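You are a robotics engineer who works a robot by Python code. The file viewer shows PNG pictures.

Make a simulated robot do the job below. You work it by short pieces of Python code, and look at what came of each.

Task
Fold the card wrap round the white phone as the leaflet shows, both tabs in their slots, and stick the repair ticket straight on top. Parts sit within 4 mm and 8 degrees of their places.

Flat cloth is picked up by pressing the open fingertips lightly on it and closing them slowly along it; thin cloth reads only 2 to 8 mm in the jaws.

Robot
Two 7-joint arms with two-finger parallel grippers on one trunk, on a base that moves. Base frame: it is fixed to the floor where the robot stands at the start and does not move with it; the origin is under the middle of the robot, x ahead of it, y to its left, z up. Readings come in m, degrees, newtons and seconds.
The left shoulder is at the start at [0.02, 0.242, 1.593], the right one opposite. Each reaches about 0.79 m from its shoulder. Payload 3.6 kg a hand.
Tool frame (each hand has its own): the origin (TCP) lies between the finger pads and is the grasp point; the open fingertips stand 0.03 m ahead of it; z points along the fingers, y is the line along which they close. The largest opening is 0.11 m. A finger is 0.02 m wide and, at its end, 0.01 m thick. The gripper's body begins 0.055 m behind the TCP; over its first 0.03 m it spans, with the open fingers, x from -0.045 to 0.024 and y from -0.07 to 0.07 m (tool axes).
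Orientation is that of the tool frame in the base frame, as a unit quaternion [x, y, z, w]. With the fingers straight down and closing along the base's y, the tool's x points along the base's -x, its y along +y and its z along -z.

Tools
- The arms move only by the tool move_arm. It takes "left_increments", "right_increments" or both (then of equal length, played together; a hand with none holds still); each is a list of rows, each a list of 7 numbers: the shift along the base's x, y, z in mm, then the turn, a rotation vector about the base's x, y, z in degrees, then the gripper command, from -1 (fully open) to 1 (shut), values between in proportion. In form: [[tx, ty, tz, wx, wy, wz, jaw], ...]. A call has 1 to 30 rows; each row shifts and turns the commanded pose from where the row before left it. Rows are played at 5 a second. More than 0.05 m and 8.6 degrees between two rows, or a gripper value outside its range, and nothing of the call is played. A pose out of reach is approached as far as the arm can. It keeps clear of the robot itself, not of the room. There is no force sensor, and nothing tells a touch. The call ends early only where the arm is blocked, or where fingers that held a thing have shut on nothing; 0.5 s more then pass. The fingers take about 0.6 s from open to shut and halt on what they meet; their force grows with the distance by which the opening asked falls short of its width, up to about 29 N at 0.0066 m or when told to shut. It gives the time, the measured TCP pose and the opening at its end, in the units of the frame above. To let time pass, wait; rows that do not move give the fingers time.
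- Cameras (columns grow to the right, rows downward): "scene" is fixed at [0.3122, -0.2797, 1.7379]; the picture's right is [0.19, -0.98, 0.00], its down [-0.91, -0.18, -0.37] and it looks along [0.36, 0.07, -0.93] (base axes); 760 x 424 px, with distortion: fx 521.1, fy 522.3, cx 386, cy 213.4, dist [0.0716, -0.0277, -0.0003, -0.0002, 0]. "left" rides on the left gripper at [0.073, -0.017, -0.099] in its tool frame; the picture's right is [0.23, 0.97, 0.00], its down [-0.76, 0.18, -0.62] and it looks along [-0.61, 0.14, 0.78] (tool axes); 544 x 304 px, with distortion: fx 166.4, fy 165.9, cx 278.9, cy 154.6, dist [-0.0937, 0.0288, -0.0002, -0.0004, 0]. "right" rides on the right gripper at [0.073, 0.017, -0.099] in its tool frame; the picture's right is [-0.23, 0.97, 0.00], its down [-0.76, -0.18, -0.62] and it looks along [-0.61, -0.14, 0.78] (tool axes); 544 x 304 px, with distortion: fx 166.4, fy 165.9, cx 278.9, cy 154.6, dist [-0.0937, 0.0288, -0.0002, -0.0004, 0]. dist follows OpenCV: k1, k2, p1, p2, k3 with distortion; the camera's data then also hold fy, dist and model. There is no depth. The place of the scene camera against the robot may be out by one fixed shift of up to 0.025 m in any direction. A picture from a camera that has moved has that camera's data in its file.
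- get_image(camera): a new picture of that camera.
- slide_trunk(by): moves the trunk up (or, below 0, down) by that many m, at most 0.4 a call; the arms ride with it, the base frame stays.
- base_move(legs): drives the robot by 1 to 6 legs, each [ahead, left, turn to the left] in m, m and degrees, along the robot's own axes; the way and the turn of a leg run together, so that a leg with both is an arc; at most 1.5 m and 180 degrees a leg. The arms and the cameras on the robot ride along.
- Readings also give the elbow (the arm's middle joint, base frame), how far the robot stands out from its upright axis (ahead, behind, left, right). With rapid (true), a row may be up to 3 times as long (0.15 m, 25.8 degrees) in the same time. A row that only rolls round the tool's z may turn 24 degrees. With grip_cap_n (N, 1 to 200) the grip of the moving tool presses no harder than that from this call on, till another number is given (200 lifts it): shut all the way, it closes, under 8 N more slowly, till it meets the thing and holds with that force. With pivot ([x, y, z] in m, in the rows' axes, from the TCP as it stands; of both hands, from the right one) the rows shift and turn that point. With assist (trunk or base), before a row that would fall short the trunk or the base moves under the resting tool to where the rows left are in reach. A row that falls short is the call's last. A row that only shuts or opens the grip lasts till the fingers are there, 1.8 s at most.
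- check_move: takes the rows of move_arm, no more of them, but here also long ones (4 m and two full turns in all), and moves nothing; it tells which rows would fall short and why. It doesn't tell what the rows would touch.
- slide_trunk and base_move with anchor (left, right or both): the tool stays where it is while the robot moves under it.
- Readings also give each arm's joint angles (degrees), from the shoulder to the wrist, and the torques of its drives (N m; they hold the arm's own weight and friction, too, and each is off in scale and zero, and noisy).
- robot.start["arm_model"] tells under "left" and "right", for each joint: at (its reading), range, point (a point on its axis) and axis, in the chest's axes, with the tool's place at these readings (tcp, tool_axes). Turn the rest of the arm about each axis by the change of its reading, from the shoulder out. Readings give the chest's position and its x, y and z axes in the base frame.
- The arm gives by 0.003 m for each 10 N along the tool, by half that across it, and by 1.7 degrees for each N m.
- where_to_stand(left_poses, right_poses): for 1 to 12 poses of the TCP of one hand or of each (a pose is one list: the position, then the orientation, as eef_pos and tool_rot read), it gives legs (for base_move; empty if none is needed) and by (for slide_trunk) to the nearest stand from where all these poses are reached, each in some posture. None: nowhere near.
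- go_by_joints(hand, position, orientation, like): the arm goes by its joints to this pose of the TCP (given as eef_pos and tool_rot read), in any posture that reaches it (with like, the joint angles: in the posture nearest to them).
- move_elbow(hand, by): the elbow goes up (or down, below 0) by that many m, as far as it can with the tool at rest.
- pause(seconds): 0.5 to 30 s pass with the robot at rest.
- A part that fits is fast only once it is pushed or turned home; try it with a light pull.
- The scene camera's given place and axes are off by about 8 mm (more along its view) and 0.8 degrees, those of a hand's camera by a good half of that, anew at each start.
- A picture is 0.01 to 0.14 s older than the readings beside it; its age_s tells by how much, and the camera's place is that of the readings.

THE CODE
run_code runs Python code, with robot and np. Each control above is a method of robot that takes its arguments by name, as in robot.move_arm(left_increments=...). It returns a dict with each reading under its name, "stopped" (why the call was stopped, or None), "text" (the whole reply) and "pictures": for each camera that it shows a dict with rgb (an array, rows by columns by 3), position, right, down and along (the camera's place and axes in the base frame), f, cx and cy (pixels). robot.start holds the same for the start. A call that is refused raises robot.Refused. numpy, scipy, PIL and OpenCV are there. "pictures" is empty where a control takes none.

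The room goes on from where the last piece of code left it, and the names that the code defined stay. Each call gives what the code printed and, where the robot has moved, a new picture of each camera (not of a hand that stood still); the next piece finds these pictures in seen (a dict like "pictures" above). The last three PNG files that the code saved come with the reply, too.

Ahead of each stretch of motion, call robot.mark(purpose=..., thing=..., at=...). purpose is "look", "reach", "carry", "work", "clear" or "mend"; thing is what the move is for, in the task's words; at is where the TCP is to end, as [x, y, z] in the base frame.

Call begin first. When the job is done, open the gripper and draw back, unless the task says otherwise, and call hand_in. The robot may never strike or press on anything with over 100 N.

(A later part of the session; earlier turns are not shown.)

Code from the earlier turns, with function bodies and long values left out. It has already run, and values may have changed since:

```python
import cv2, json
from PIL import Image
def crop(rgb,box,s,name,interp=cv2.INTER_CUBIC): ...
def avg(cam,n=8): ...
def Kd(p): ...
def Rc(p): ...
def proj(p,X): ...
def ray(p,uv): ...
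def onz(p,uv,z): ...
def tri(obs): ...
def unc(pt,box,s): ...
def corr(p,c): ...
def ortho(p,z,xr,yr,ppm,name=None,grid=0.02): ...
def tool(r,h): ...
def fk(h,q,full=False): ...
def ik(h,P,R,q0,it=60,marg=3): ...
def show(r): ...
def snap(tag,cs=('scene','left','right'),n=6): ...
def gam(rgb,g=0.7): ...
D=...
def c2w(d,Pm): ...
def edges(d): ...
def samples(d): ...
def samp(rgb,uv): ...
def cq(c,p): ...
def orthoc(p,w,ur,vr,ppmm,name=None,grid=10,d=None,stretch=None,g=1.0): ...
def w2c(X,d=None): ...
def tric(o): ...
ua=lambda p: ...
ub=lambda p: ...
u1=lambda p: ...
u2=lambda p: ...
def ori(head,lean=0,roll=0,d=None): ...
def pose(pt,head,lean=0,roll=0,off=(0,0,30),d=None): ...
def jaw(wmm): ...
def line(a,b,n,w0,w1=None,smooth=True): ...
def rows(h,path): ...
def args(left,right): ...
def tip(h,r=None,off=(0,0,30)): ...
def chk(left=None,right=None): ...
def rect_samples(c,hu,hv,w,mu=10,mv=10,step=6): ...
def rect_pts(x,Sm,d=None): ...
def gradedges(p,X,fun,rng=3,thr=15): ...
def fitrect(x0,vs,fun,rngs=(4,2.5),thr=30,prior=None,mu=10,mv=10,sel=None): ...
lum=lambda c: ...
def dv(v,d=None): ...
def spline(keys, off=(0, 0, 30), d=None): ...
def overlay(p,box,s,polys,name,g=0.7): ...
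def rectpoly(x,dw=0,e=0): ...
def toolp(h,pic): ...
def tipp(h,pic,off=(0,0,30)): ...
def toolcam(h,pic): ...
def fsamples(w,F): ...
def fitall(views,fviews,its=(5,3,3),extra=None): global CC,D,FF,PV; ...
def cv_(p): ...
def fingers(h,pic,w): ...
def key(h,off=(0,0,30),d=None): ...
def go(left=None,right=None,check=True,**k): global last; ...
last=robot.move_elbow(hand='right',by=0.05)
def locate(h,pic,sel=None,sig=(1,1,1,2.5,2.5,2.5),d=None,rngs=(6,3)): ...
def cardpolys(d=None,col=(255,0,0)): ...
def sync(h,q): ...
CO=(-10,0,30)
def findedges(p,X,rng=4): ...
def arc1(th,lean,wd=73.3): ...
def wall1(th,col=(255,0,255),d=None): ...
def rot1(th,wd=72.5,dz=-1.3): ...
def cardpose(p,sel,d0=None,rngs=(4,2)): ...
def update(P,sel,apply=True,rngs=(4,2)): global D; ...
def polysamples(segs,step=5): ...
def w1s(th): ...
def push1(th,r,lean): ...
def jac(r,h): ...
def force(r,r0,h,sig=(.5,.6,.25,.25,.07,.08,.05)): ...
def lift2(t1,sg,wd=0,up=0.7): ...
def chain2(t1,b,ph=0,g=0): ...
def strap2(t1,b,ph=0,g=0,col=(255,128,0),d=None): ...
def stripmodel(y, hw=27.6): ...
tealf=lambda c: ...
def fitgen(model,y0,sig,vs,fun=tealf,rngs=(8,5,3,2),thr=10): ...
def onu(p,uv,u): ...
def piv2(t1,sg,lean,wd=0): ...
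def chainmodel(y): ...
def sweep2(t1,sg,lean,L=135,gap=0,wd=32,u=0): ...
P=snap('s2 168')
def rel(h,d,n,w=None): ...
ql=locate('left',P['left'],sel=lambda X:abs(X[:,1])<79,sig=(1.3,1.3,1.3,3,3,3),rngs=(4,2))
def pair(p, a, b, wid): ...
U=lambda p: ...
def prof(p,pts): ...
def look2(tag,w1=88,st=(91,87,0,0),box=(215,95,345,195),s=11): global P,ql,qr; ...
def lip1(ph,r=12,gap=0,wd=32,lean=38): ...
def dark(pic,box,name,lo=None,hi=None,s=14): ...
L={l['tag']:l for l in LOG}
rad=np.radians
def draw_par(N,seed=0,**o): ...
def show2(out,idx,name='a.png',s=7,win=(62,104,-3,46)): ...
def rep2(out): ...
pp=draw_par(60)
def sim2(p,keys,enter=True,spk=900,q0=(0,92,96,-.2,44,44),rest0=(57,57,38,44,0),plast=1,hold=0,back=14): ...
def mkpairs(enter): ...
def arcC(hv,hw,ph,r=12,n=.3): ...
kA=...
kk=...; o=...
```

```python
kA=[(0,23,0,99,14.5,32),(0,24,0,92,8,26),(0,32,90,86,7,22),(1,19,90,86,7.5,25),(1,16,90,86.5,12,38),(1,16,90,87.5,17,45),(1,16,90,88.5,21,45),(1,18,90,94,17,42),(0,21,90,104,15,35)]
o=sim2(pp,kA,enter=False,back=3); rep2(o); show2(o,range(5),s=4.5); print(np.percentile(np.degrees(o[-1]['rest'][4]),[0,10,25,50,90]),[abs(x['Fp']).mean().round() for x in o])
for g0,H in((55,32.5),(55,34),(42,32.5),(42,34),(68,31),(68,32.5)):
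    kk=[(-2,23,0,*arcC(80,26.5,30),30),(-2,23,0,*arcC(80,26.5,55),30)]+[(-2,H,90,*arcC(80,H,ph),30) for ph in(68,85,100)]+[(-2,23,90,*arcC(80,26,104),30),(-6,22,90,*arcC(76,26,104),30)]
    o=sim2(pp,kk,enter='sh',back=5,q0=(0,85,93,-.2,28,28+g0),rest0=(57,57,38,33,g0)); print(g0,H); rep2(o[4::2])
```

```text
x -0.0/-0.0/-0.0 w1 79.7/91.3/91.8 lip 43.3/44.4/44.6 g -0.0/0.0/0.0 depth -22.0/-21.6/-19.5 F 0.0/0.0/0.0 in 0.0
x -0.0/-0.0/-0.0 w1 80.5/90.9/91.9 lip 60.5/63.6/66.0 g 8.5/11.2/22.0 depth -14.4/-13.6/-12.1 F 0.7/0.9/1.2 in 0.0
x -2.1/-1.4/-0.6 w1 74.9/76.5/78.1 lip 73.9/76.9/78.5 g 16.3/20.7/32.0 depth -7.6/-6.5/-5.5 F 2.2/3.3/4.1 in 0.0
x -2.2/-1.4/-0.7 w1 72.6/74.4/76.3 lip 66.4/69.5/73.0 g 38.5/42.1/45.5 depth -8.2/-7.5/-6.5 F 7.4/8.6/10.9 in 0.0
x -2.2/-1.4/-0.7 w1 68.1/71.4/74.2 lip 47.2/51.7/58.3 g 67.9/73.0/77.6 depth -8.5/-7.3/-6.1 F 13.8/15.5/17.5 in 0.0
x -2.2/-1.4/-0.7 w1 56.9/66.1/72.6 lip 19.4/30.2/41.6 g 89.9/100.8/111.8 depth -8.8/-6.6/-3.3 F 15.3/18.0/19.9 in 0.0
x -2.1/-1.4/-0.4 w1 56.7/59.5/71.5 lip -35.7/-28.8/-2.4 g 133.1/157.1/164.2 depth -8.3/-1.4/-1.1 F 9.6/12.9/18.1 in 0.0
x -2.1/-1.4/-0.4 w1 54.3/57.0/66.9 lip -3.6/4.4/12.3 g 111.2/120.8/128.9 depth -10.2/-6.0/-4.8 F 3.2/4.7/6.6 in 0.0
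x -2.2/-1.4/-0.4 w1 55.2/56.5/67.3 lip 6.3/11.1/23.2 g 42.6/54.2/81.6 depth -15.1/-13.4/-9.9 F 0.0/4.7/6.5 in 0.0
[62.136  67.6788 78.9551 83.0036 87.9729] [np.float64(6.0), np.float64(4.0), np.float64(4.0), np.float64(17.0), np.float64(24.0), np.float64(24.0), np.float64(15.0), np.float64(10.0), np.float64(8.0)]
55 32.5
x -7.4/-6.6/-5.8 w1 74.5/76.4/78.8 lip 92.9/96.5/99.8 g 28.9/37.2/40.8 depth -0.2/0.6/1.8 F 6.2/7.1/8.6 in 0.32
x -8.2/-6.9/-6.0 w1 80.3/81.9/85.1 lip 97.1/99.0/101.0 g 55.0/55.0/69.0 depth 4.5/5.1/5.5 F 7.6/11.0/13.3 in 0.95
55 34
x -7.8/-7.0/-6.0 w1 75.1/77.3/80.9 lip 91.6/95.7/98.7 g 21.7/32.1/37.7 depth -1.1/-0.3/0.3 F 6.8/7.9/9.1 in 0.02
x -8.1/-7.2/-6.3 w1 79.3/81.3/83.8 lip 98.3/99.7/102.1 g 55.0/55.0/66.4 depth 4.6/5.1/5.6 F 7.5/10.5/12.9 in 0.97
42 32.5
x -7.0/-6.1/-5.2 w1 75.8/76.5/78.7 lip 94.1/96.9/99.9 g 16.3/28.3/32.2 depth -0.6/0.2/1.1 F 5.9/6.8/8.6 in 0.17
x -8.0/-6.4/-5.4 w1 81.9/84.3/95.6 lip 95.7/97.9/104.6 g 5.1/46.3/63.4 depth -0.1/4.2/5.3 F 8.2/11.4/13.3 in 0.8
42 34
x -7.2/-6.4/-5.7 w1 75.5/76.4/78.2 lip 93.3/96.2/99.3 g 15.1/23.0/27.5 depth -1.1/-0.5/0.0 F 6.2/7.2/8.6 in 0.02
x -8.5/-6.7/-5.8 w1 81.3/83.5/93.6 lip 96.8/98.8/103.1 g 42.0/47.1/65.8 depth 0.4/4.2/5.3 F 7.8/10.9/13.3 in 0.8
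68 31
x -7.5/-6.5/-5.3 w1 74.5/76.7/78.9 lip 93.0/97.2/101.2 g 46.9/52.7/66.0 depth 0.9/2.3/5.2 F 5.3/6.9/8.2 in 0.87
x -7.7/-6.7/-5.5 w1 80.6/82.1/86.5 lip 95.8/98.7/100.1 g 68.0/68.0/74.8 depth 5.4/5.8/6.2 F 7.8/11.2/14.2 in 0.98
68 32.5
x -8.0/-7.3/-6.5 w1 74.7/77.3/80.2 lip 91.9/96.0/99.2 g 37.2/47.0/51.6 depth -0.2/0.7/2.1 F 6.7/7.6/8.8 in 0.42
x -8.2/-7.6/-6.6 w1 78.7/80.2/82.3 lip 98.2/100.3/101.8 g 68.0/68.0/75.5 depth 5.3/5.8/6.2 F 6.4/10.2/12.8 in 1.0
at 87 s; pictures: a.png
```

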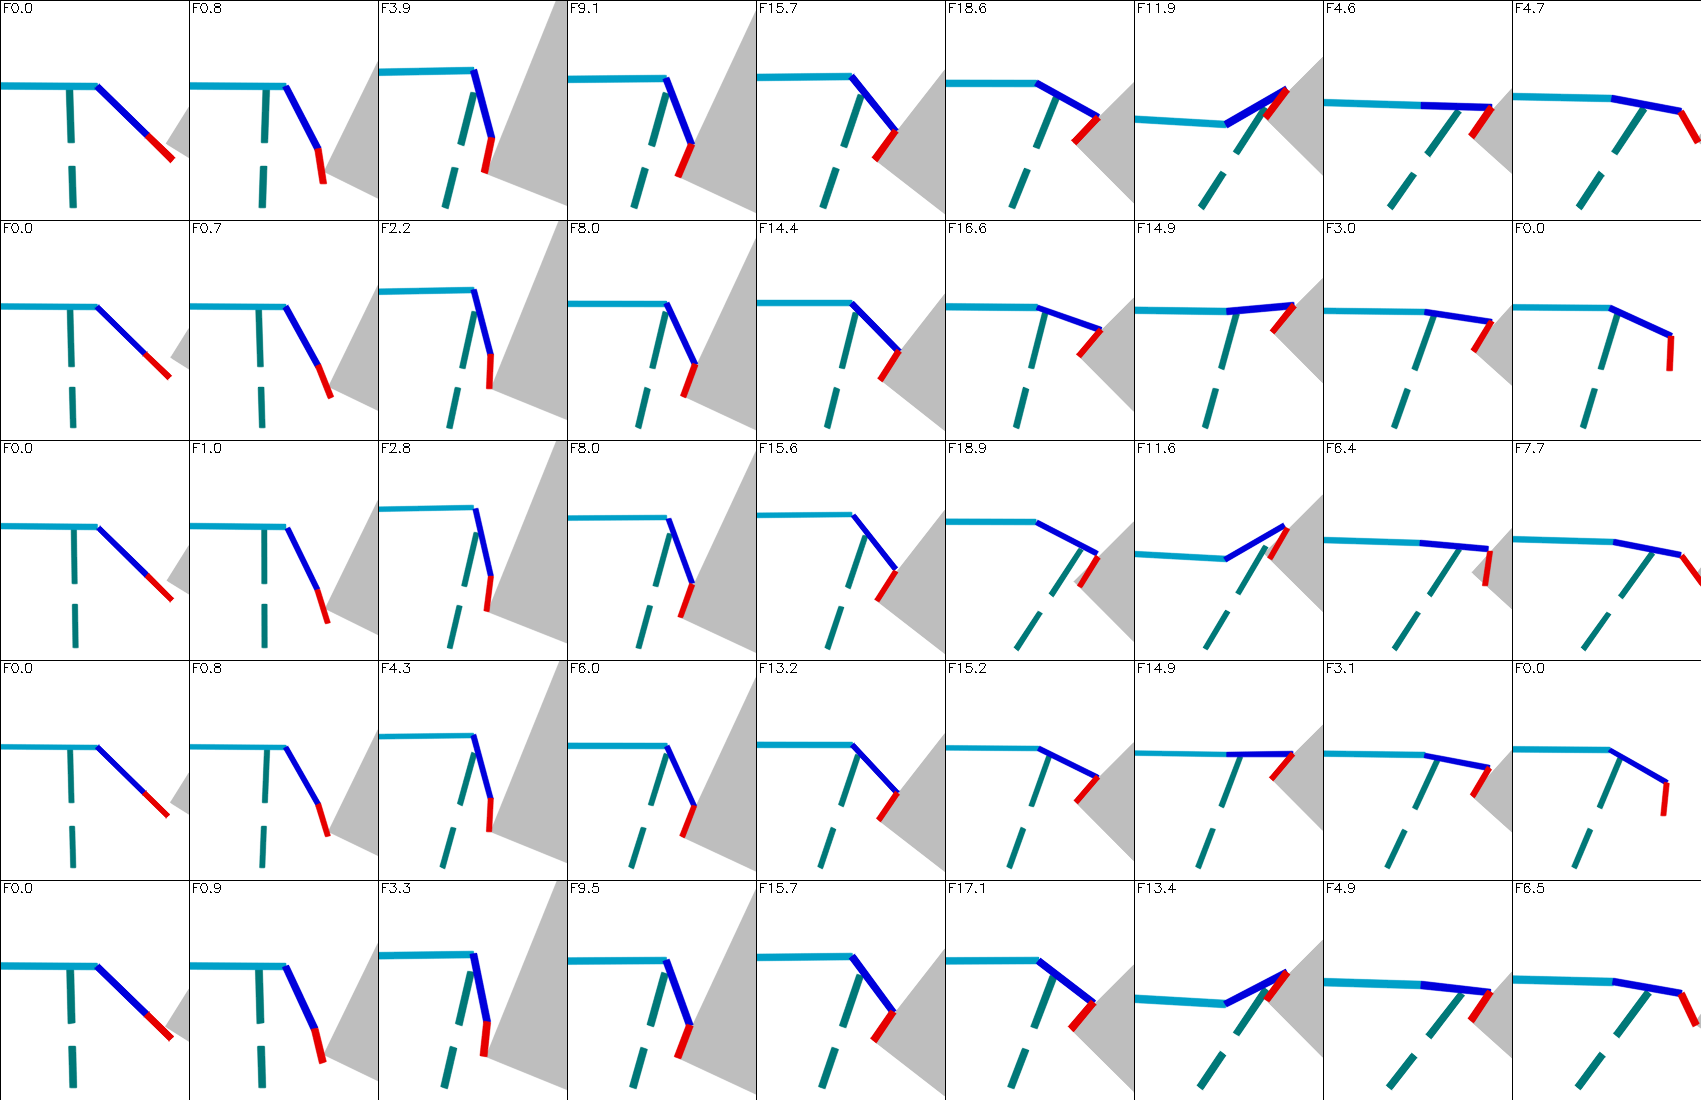

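```python
def rampC(hv,hw,ph,lean,s=8.0,n=.6,Ll=15.2):
    z=hv+1j*hw+Ll*np.exp(-1j*rad(ph))+(s+1j*n)*np.exp(-1j*rad(90+lean)); return z.real,z.imag,lean
def kfull(H=32,n=-.3,s=8.5):
    return [(0,23,0,99,14.5,32),(0,24,0,92,8,26),(0,33,90,86,7,22),(0,20,90,*rampC(82,26.3,47,26,s,n)),(0,19,90,*rampC(82,26.3,22,40,s,n)),(0,19,90,*rampC(82,26.3,0,45,s,n)),
      (-1,24,90,*rampC(81,27,40,33,s)),(-2,H,90,*rampC(80,H,75,24,s)),(-2,H-1,90,*rampC(80,H,108,24,s)),(-2,22,90,*rampC(80,30,108,20,s)),(-5,21,90,*rampC(77,30,110,20,s))]
for H in(32,34):
    o=sim2(pp,kfull(H),enter=False,back=3); rep2(o); print(np.percentile(np.degrees(o[-1]['rest'][4]),[0,10,25,50,90]))
    if H==32: show2(o,range(5),s=4.2)
print(np.round(kfull(),1))
```

```text
x -0.0/-0.0/-0.0 w1 79.7/91.3/91.8 lip 43.3/44.4/44.6 g -0.0/0.0/0.0 depth -22.0/-21.6/-19.5 F 0.0/0.0/0.0 in 0.0
x -0.0/-0.0/-0.0 w1 80.5/90.9/91.9 lip 60.5/63.6/66.0 g 8.5/11.2/22.0 depth -14.4/-13.6/-12.1 F 0.7/0.9/1.2 in 0.0
x -2.0/-1.4/-0.9 w1 74.6/76.3/77.5 lip 74.6/77.1/78.9 g 15.8/19.9/28.7 depth -7.4/-6.6/-5.6 F 2.8/4.0/5.0 in 0.0
x -2.1/-1.5/-0.9 w1 72.9/75.1/77.5 lip 55.1/58.2/60.9 g 49.2/53.8/57.0 depth -10.3/-9.6/-8.5 F 2.2/4.1/6.4 in 0.0
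x -2.1/-1.5/-0.9 w1 67.2/73.7/77.0 lip 25.0/30.1/34.4 g 90.8/95.8/100.3 depth -11.3/-10.7/-8.4 F 5.1/8.0/10.8 in 0.0
x -2.1/-1.5/-0.9 w1 57.0/57.0/75.5 lip -16.9/-1.7/6.2 g 121.0/131.0/143.8 depth -10.3/-3.1/-1.5 F 6.5/8.7/11.0 in 0.0
x -3.7/-1.6/-1.1 w1 54.8/58.8/76.9 lip 39.4/44.5/49.4 g 67.5/72.9/79.4 depth -9.1/-5.5/-4.2 F 1.9/12.5/15.9 in 0.0
x -5.9/-2.2/-1.1 w1 71.1/79.3/81.5 lip 73.8/78.0/80.2 g 29.5/32.2/62.8 depth -5.1/-3.3/0.2 F 2.8/3.5/4.1 in 0.02
x -9.4/-7.9/-6.8 w1 74.9/77.5/83.4 lip 101.7/105.0/107.9 g 3.3/6.4/36.4 depth -1.0/-0.7/1.0 F 6.0/6.9/7.8 in 0.1
x -9.6/-8.1/-7.1 w1 71.5/73.7/80.1 lip 105.1/108.8/109.8 g -1.7/4.1/66.2 depth -1.3/-0.9/4.7 F 6.1/7.9/9.6 in 0.37
x -10.6/-8.6/-7.1 w1 77.7/90.8/95.4 lip 105.7/109.7/109.9 g -2.9/4.1/71.0 depth -1.2/-0.8/6.1 F 7.7/9.8/12.0 in 0.37
[56.3    60.1358 62.7693 65.9293 74.0198]
x -0.0/-0.0/-0.0 w1 79.7/91.3/91.8 lip 43.3/44.4/44.6 g -0.0/0.0/0.0 depth -22.0/-21.6/-19.5 F 0.0/0.0/0.0 in 0.0
x -0.0/-0.0/-0.0 w1 80.5/90.9/91.9 lip 60.5/63.6/66.0 g 8.5/11.2/22.0 depth -14.4/-13.6/-12.1 F 0.7/0.9/1.2 in 0.0
x -2.0/-1.4/-0.9 w1 74.6/76.3/77.5 lip 74.6/77.1/78.9 g 15.8/19.9/28.7 depth -7.4/-6.6/-5.6 F 2.8/4.0/5.0 in 0.0
x -2.1/-1.5/-0.9 w1 72.9/75.1/77.5 lip 55.1/58.2/60.9 g 49.2/53.8/57.0 depth -10.3/-9.6/-8.5 F 2.2/4.1/6.4 in 0.0
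x -2.1/-1.5/-0.9 w1 67.2/73.7/77.0 lip 25.0/30.1/34.4 g 90.8/95.8/100.3 depth -11.3/-10.7/-8.4 F 5.1/8.0/10.8 in 0.0
x -2.1/-1.5/-0.9 w1 57.0/57.0/75.5 lip -16.9/-1.7/6.2 g 121.0/131.0/143.8 depth -10.3/-3.1/-1.5 F 6.5/8.7/11.0 in 0.0
x -3.7/-1.6/-1.1 w1 54.8/58.8/76.9 lip 39.4/44.5/49.4 g 67.5/72.9/79.4 depth -9.1/-5.5/-4.2 F 1.9/12.5/15.9 in 0.0
x -4.9/-2.1/-0.9 w1 73.0/77.8/80.8 lip 73.5/77.8/80.1 g 29.8/32.3/52.0 depth -4.1/-2.8/-1.0 F 3.0/3.7/4.4 in 0.0
x -9.7/-8.2/-6.8 w1 76.1/78.9/85.9 lip 101.4/104.8/107.6 g 2.8/6.0/33.1 depth -1.2/-0.9/-0.5 F 6.2/7.1/8.2 in 0.02
x -10.0/-8.4/-7.4 w1 70.8/72.6/90.2 lip 105.7/108.9/109.8 g -2.4/29.1/72.3 depth -1.6/-1.0/5.2 F 5.8/7.2/8.9 in 0.35
x -11.7/-9.2/-7.8 w1 75.0/80.5/96.1 lip 106.7/109.7/109.9 g -3.7/30.3/73.7 depth -1.3/-0.9/6.1 F 7.3/9.1/11.0 in 0.35
[56.3    60.1358 62.7693 65.9293 74.0198]
[[ 0.  23.   0.  99.  14.5 32. ]
 [ 0.  24.   0.  92.   8.  26. ]
 [ 0.  33.  90.  86.   7.  22. ]
 [ 0.  20.  90.  88.4  7.7 26. ]
 [ 0.  19.  90.  90.4 14.3 40. ]
 [ 0.  19.  90.  91.  20.5 45. ]
 [-1.  24.  90.  88.5  9.8 33. ]
 [-2.  32.  90.  81.   9.3 24. ]
 [-2.  31.  90.  72.4  9.5 24. ]
 [-2.  22.  90.  73.   7.4 20. ]
 [-5.  21.  90.  69.5  7.5 20. ]]
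at 87 s; pictures: a.png
```

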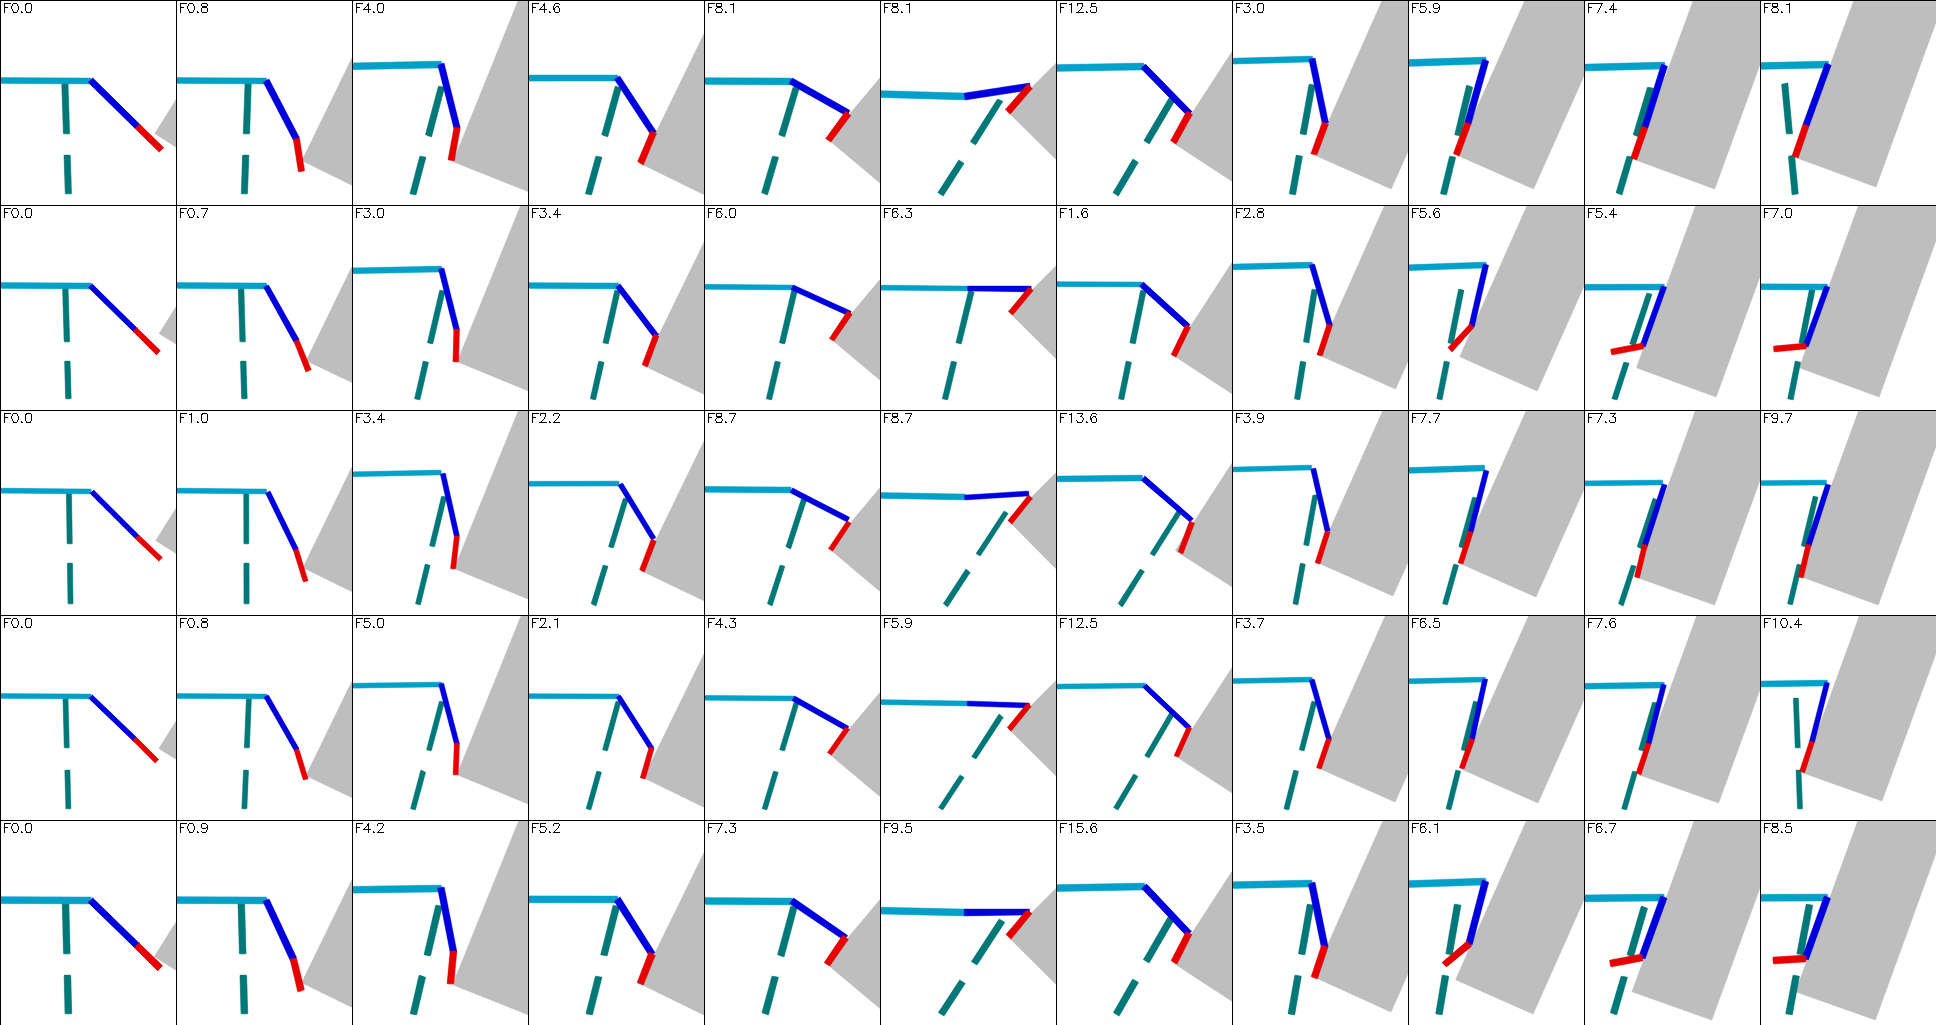

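```python
k0=key('left',CO)
pa=spline([k0,(2,.6,86,15.5,90,37,0,32),(4,.8,93,19.5,90,35,0,32),(6,1,99,20,90,33,0,28),(8,1,99.5,18.5,90,32,0,14)],CO)
robot.mark(purpose='work',thing='tab of the card wrap\'s strap',at=[float(x) for x in pa[-1][0]])
r0=last
go(left=pa)
look2('lip free',92,(97,84,44,0))
dark(P['left'],(235,95,330,175),'b.png',hi=120)
```

```text
t 89.0 []
  left tip [  0.6 110.   15.3] err [-0.6  2.1  2. ] [-0.3 -0.3  0.4] w 0.0136 
     q [19.4, 35.4, -43.6, 90.6, 86.9, -74.1, -43.1] tau [9.51, 3.46, 3.86, 5.41, 0.3, 0.29, 0.07]
card: n 64 res 0.07 moved [ 0.9 -3.5  0. ] yaw 0.17
right n 69 e [-2.8 -1.2  0.2  1.5 -8.7 -2.5] rms 0.67 tip [-0.1 14.9 20.3]
  read [-1.4 15.8 21. ]
left n 69 e [ 0.8 -0.5  2.7 -1.7  0.3  2.6] rms 0.54 tip [  0.8 107.6  13.1]
  C [ 0.8 99.1 18.4] read [ -0.2 101.2  20.1]
21.082499685287477 120
at 89 s; pictures: scene, left, a.png, b.png
```

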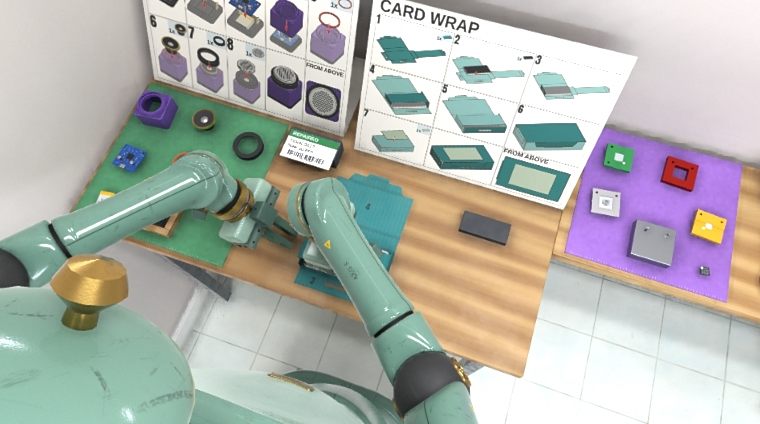

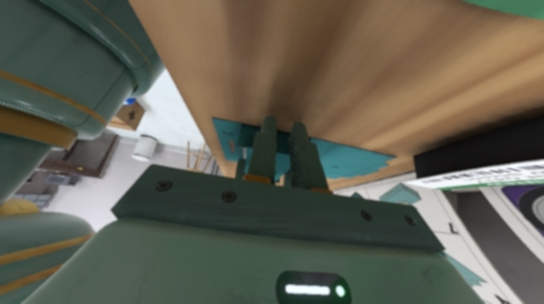

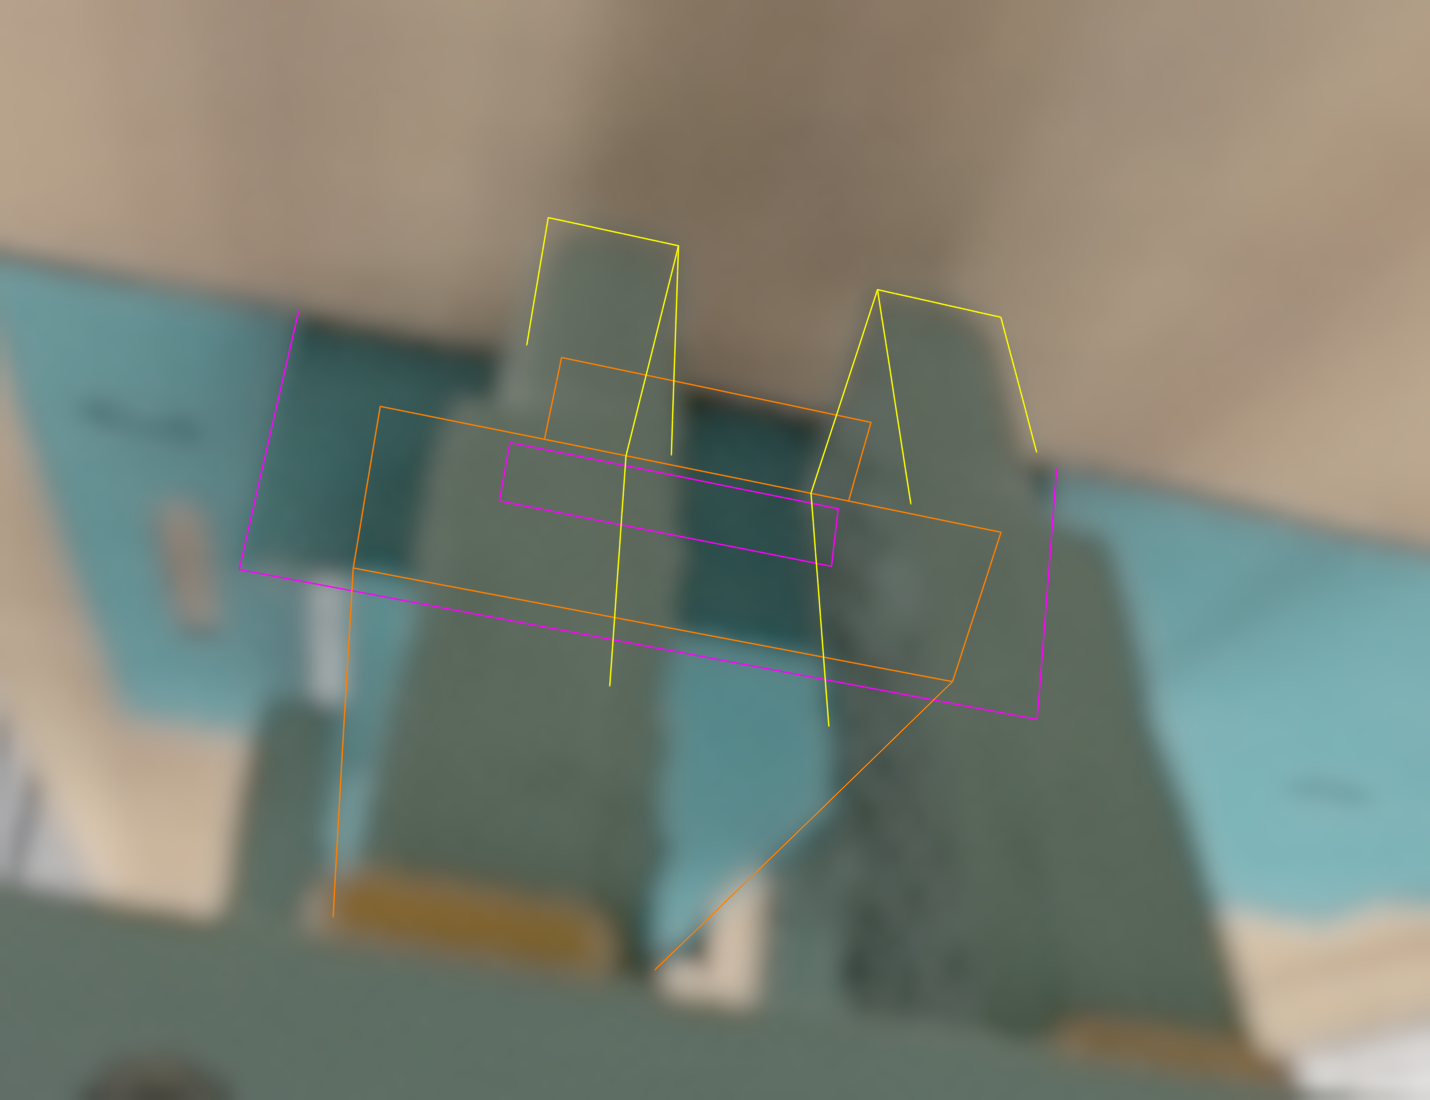

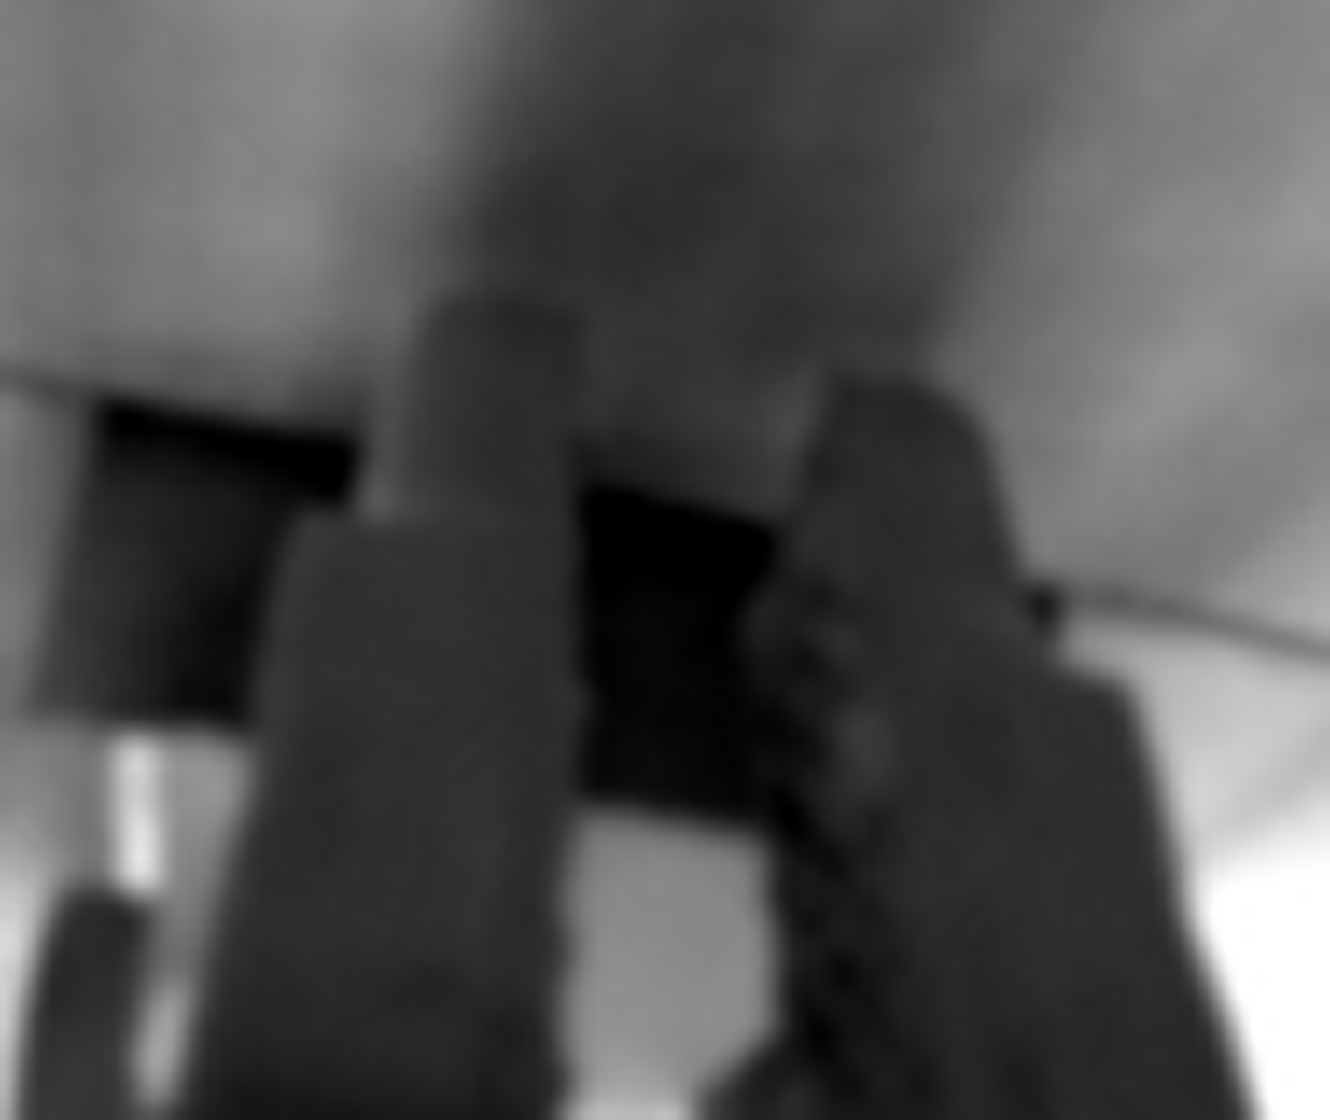

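```python
pl=avg('left',16)
def darko(pic,q,box,name,lo,hi,polys=(),s=16):
    g=pic['rgb'].astype(float)[...,1:].mean(2); im=np.repeat((np.clip((g-lo)/(hi-lo),0,1)*255)[...,None],3,2)
    qq=dict(q); qq['rgb']=im; overlay(qq,box,s,list(polys),name,1.0)
darko(pl,cq('left',ql),(232,112,316,162),'a.png',10,42)
darko(pl,cq('left',ql),(232,112,316,162),'b.png',10,42,strap2(97,84,90,0)[2:]+strap2(97,84,70,0,(0,255,0))[2:])
crop(gam(P['scene']['rgb'],.7),(270,215,350,295),12,'c.png')
```

```text
at 89 s; pictures: a.png, b.png, c.png
```

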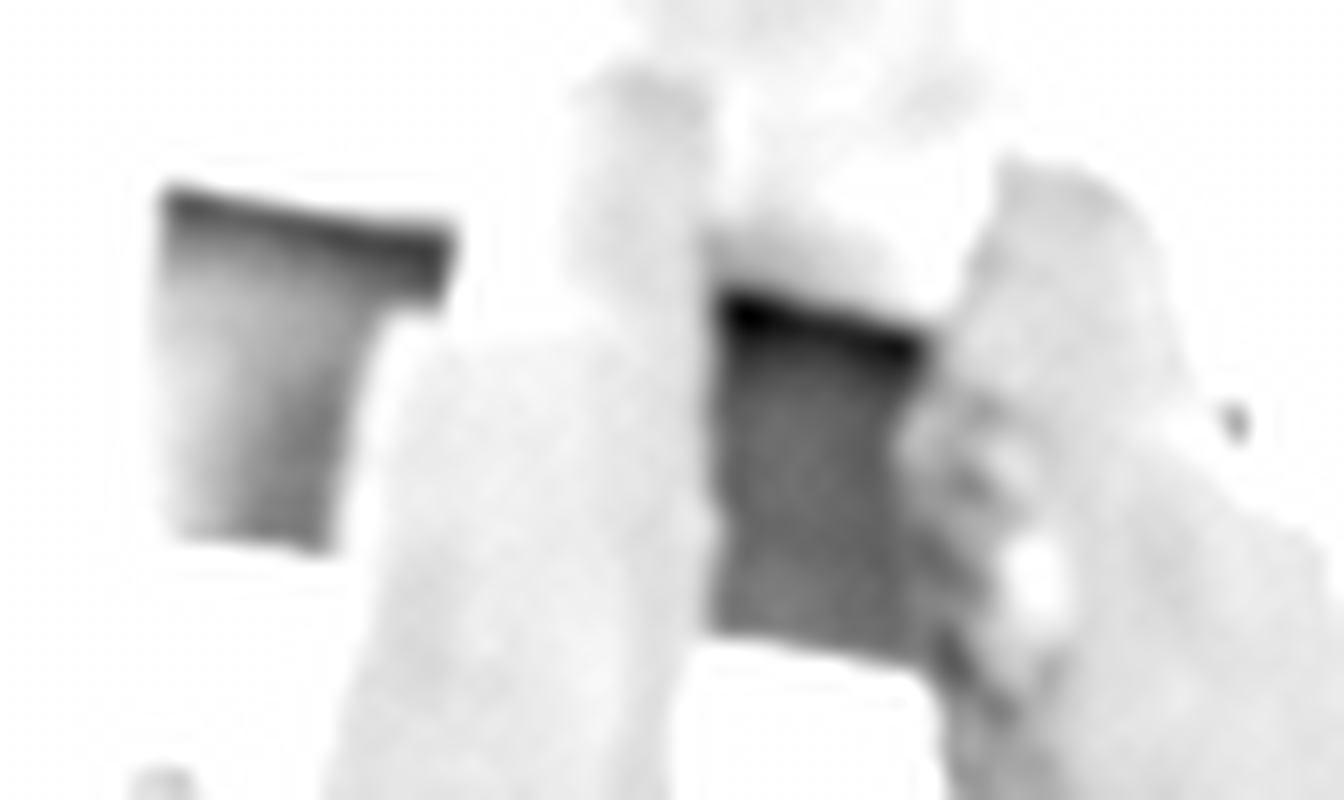

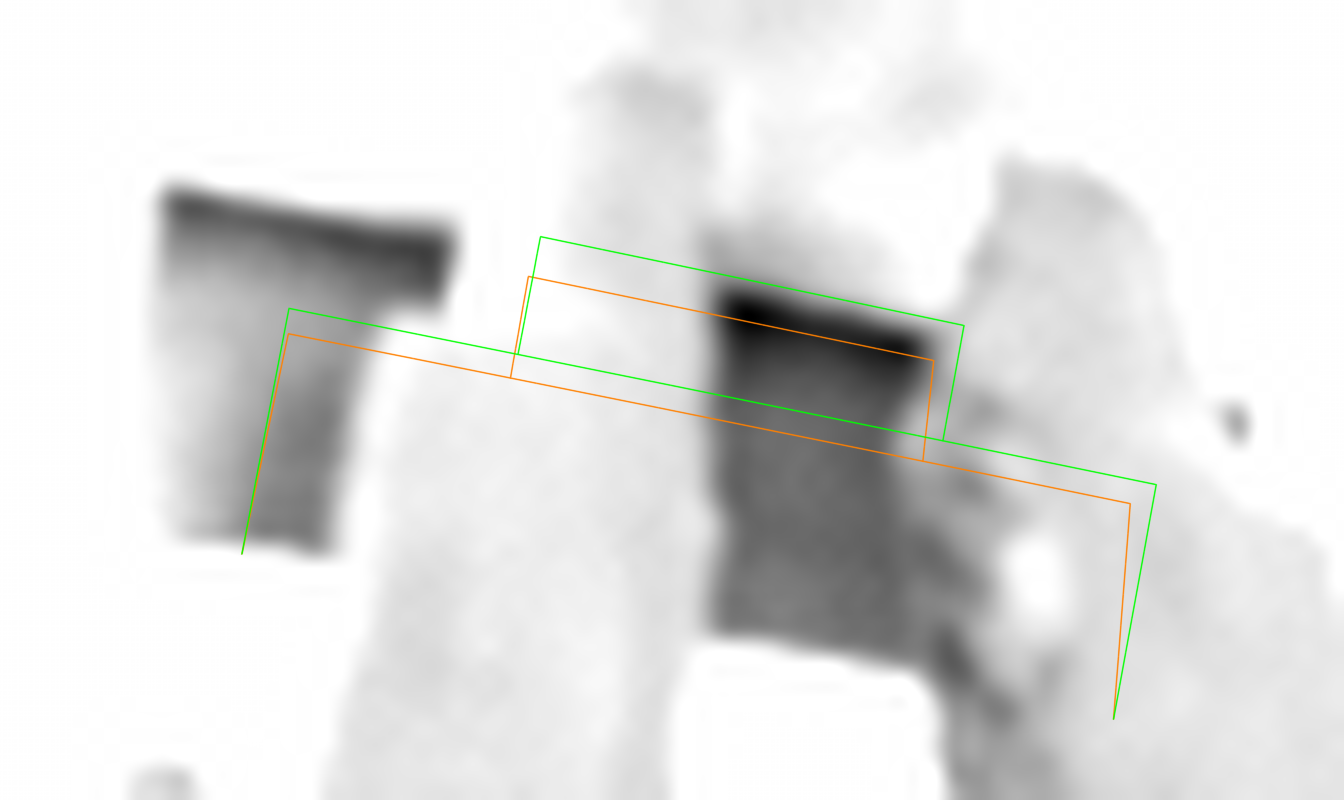

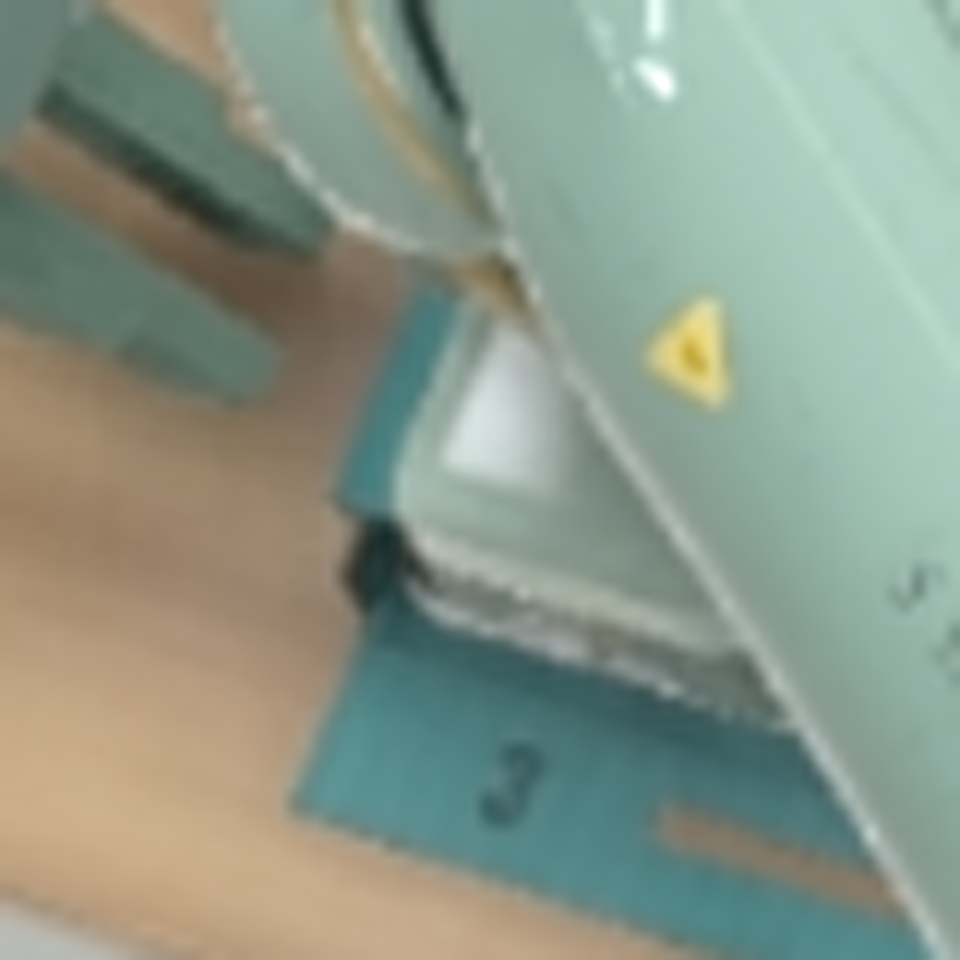

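```python
from scipy.ndimage import map_coordinates
def wallprof(pic,q,us,ws,v=79.6):
    g=pic['rgb'].astype(float)[...,1:].mean(2); X=c2w(D,np.array([[[u,v,w] for u in us] for w in ws],float)); uv=proj(q,X)
    return map_coordinates(g,[uv[...,1],uv[...,0]],order=3).mean(1)
ws=np.arange(-5,16,1.)
np.set_printoptions(linewidth=200)
print('w   ',ws)
for nm,us in(('side',np.arange(-32,-24)),('side2',np.arange(-23,-19)),('mid',np.arange(-1,8))): print(nm,wallprof(pl,cq('left',ql),us,ws).round(0))
Pp=L['resume']['P']['left']; qq=locate('left',Pp,sel=lambda X:abs(X[:,1])<79,sig=(1.3,1.3,1.3,3,3,3),rngs=(4,2))
for nm,us in(('before mid',np.arange(-8,8)),('before side',np.arange(15,18))): print(nm,wallprof(Pp,cq('left',qq),us,ws).round(0))
# colour view, strongly brightened
im=np.clip(pl['rgb'][112:162,232:316].astype(float)*5,0,255); Image.fromarray(np.clip(cv2.resize(im,None,fx=14,fy=14,interpolation=cv2.INTER_CUBIC),0,255).astype(np.uint8)).save('a.png')
im=np.clip(Pp['rgb'][112:162,242:326].astype(float)*9,0,255); Image.fromarray(np.clip(cv2.resize(im,None,fx=14,fy=14,interpolation=cv2.INTER_CUBIC),0,255).astype(np.uint8)).save('b.png')
pr_=avg('right',10); crop(gam(pr_['rgb'],.55),(200,110,350,200),9,'c.png')
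```

```text
w    [-5. -4. -3. -2. -1.  0.  1.  2.  3.  4.  5.  6.  7.  8.  9. 10. 11. 12. 13. 14. 15.]
side [61. 58. 56. 55. 51. 41. 29. 21. 22. 25. 27. 29. 31. 32. 32. 32. 32. 32. 32. 31. 31.]
side2 [54. 51. 48. 45. 41. 33. 24. 19. 19. 21. 24. 29. 34. 37. 38. 39. 39. 39. 39. 39. 38.]
mid [37. 35. 34. 33. 30. 24. 17. 14. 16. 19. 21. 22. 23. 24. 24. 25. 26. 26. 26. 26. 27.]
left n 67 e [ 0.  -0.8  1.7 -1.2  0.3  3. ] rms 0.51 tip [-0.7 87.5  8.8]
before mid [33. 31. 28. 27. 25. 18.  9.  6.  8.  9. 11. 12. 13. 13. 13. 13. 13. 12. 12. 12. 12.]
before side [29. 27. 26. 24. 22. 16.  7.  5.  5.  5.  6.  7.  8.  9.  9. 10. 11. 13. 15. 16. 17.]
at 89 s; pictures: a.png, b.png, c.png
```

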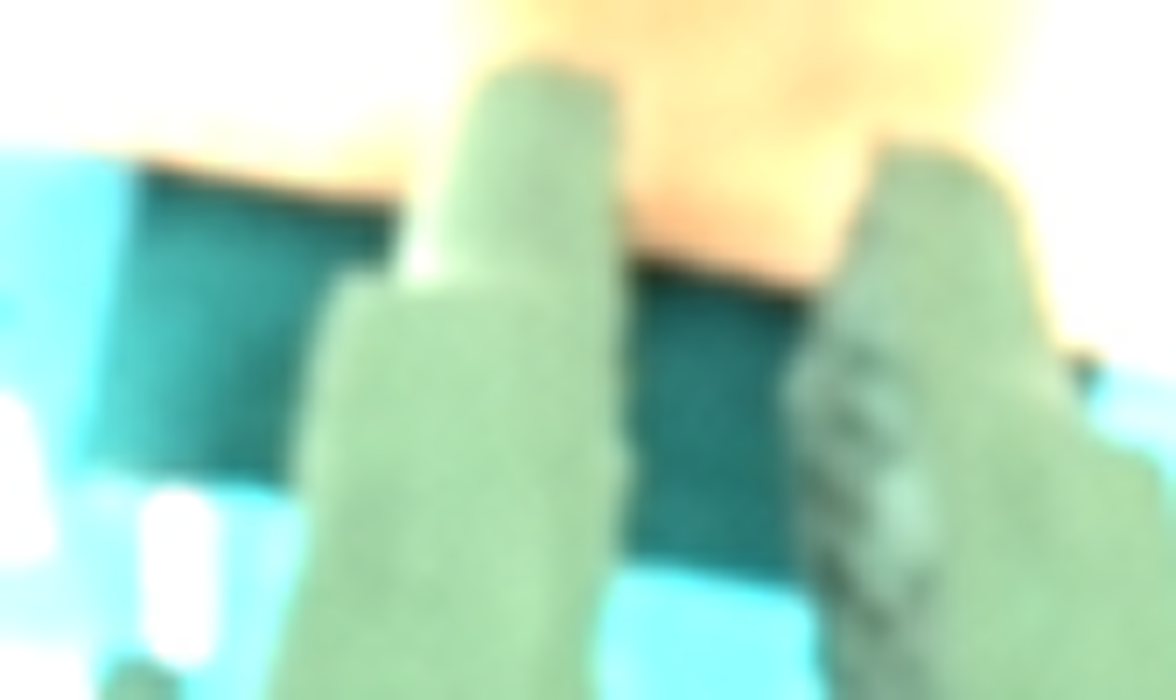

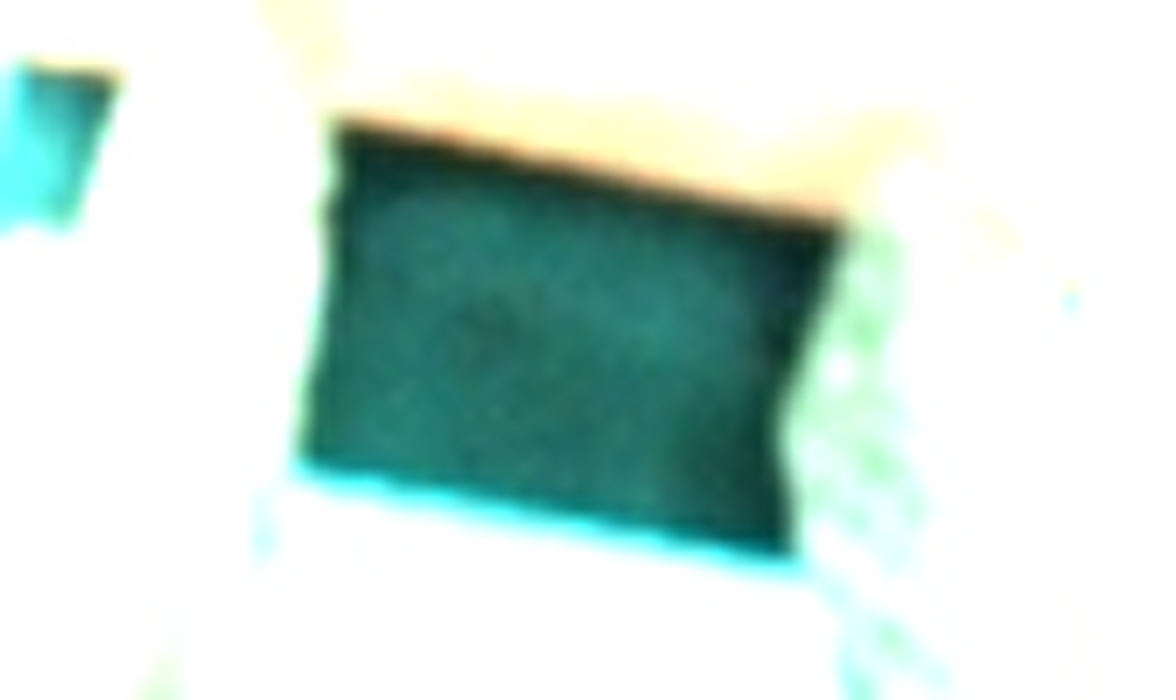

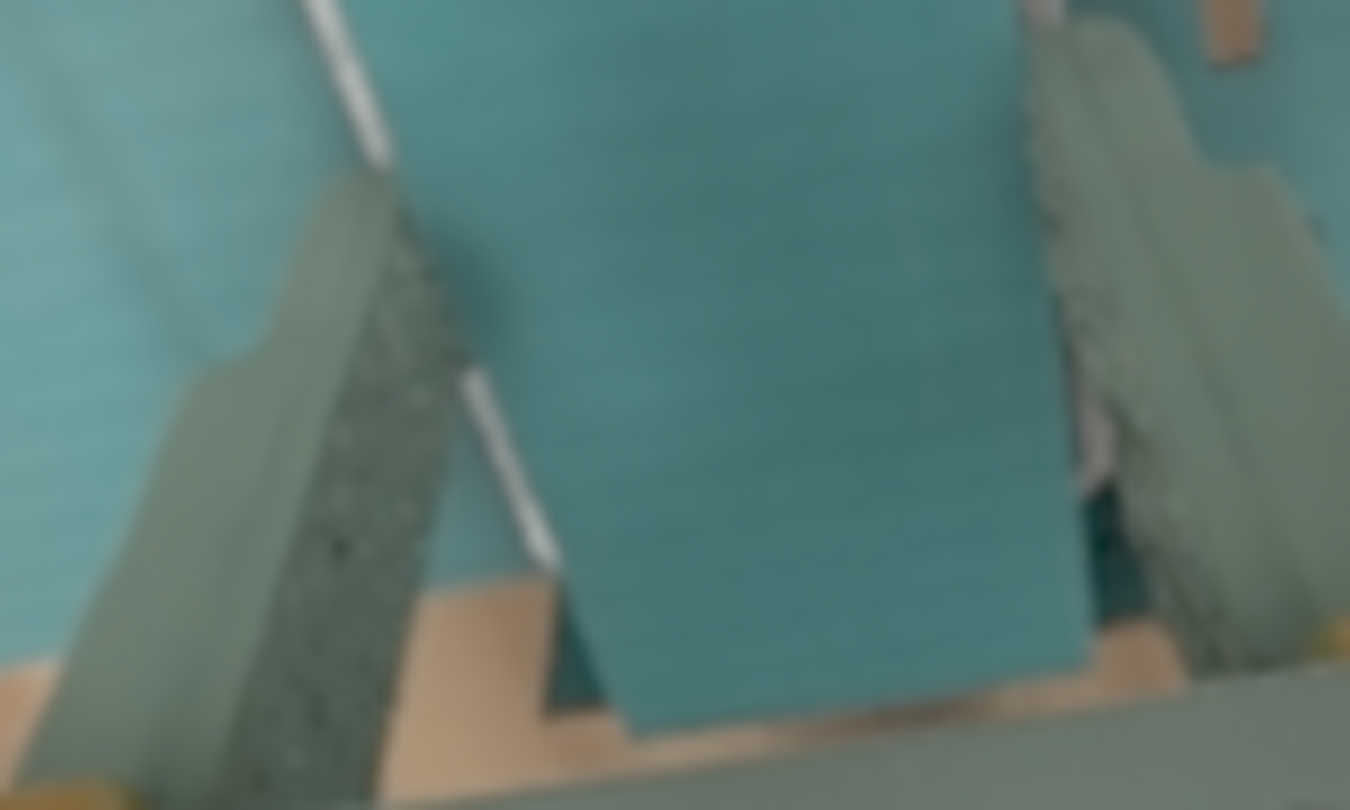

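```python
pr=rel('right',[0,0,4.4],4); pl_=rel('left',[0,2,1.5],4,60)
robot.mark(purpose='work',thing='light pull on the strap to try its tab',at=[float(x) for x in pr[-1][0]])
r0=last
go(left=pl_,right=pr)
print(force(last,r0,'right'))
look2('strap pull',92,(97,84,90,0))
pl=avg('left',12); crop(gam(pl['rgb'],.45),(215,100,345,180),11,'b.png')
crop(gam(P['right']['rgb'],.55),(200,110,350,200),9,'c.png')
```

```text
t 90.5 []
  left tip [  0.2 110.3  17.4] err [-1.   0.4  2.6] [-0.3 -0.3  0.4] w 0.0604 
     q [19.3, 35.7, -43.6, 91.1, 86.9, -74.1, -42.9] tau [8.79, 4.24, 4.0, 5.23, 0.35, 0.37, 0.02]
  right tip [-1.6 16.3 23.5] err [-1.2  2.   1.6] [0.3 0.1 0. ] w 0.0546 
     q [29.4, -9.6, -52.0, 69.1, 155.6, 115.8, 103.3] tau [10.87, -6.49, 1.59, 5.55, -0.12, 0.11, -0.06]
(array([-1.7, -0.6,  6.8]), array([0.3, 0.5, 0.9]))
card: n 64 res 0.13 moved [ 0.6 -4.   0. ] yaw 0.21
right n 68 e [ -3.2  -3.    1.9   8.7 -12.2   0.4] rms 0.79 tip [-0.1 16.1 21.4]
  read [-1.4 16.6 24. ]
left n 38 e [ 0.5  0.2  1.9 -7.5 -1.6  2.7] rms 0.66 tip [  0.6 108.4  14. ]
  C [ 0.7 99.9 19.3] read [ -0.1 101.2  20.9]
at 91 s; pictures: scene, left, a.png, b.png, c.png
```

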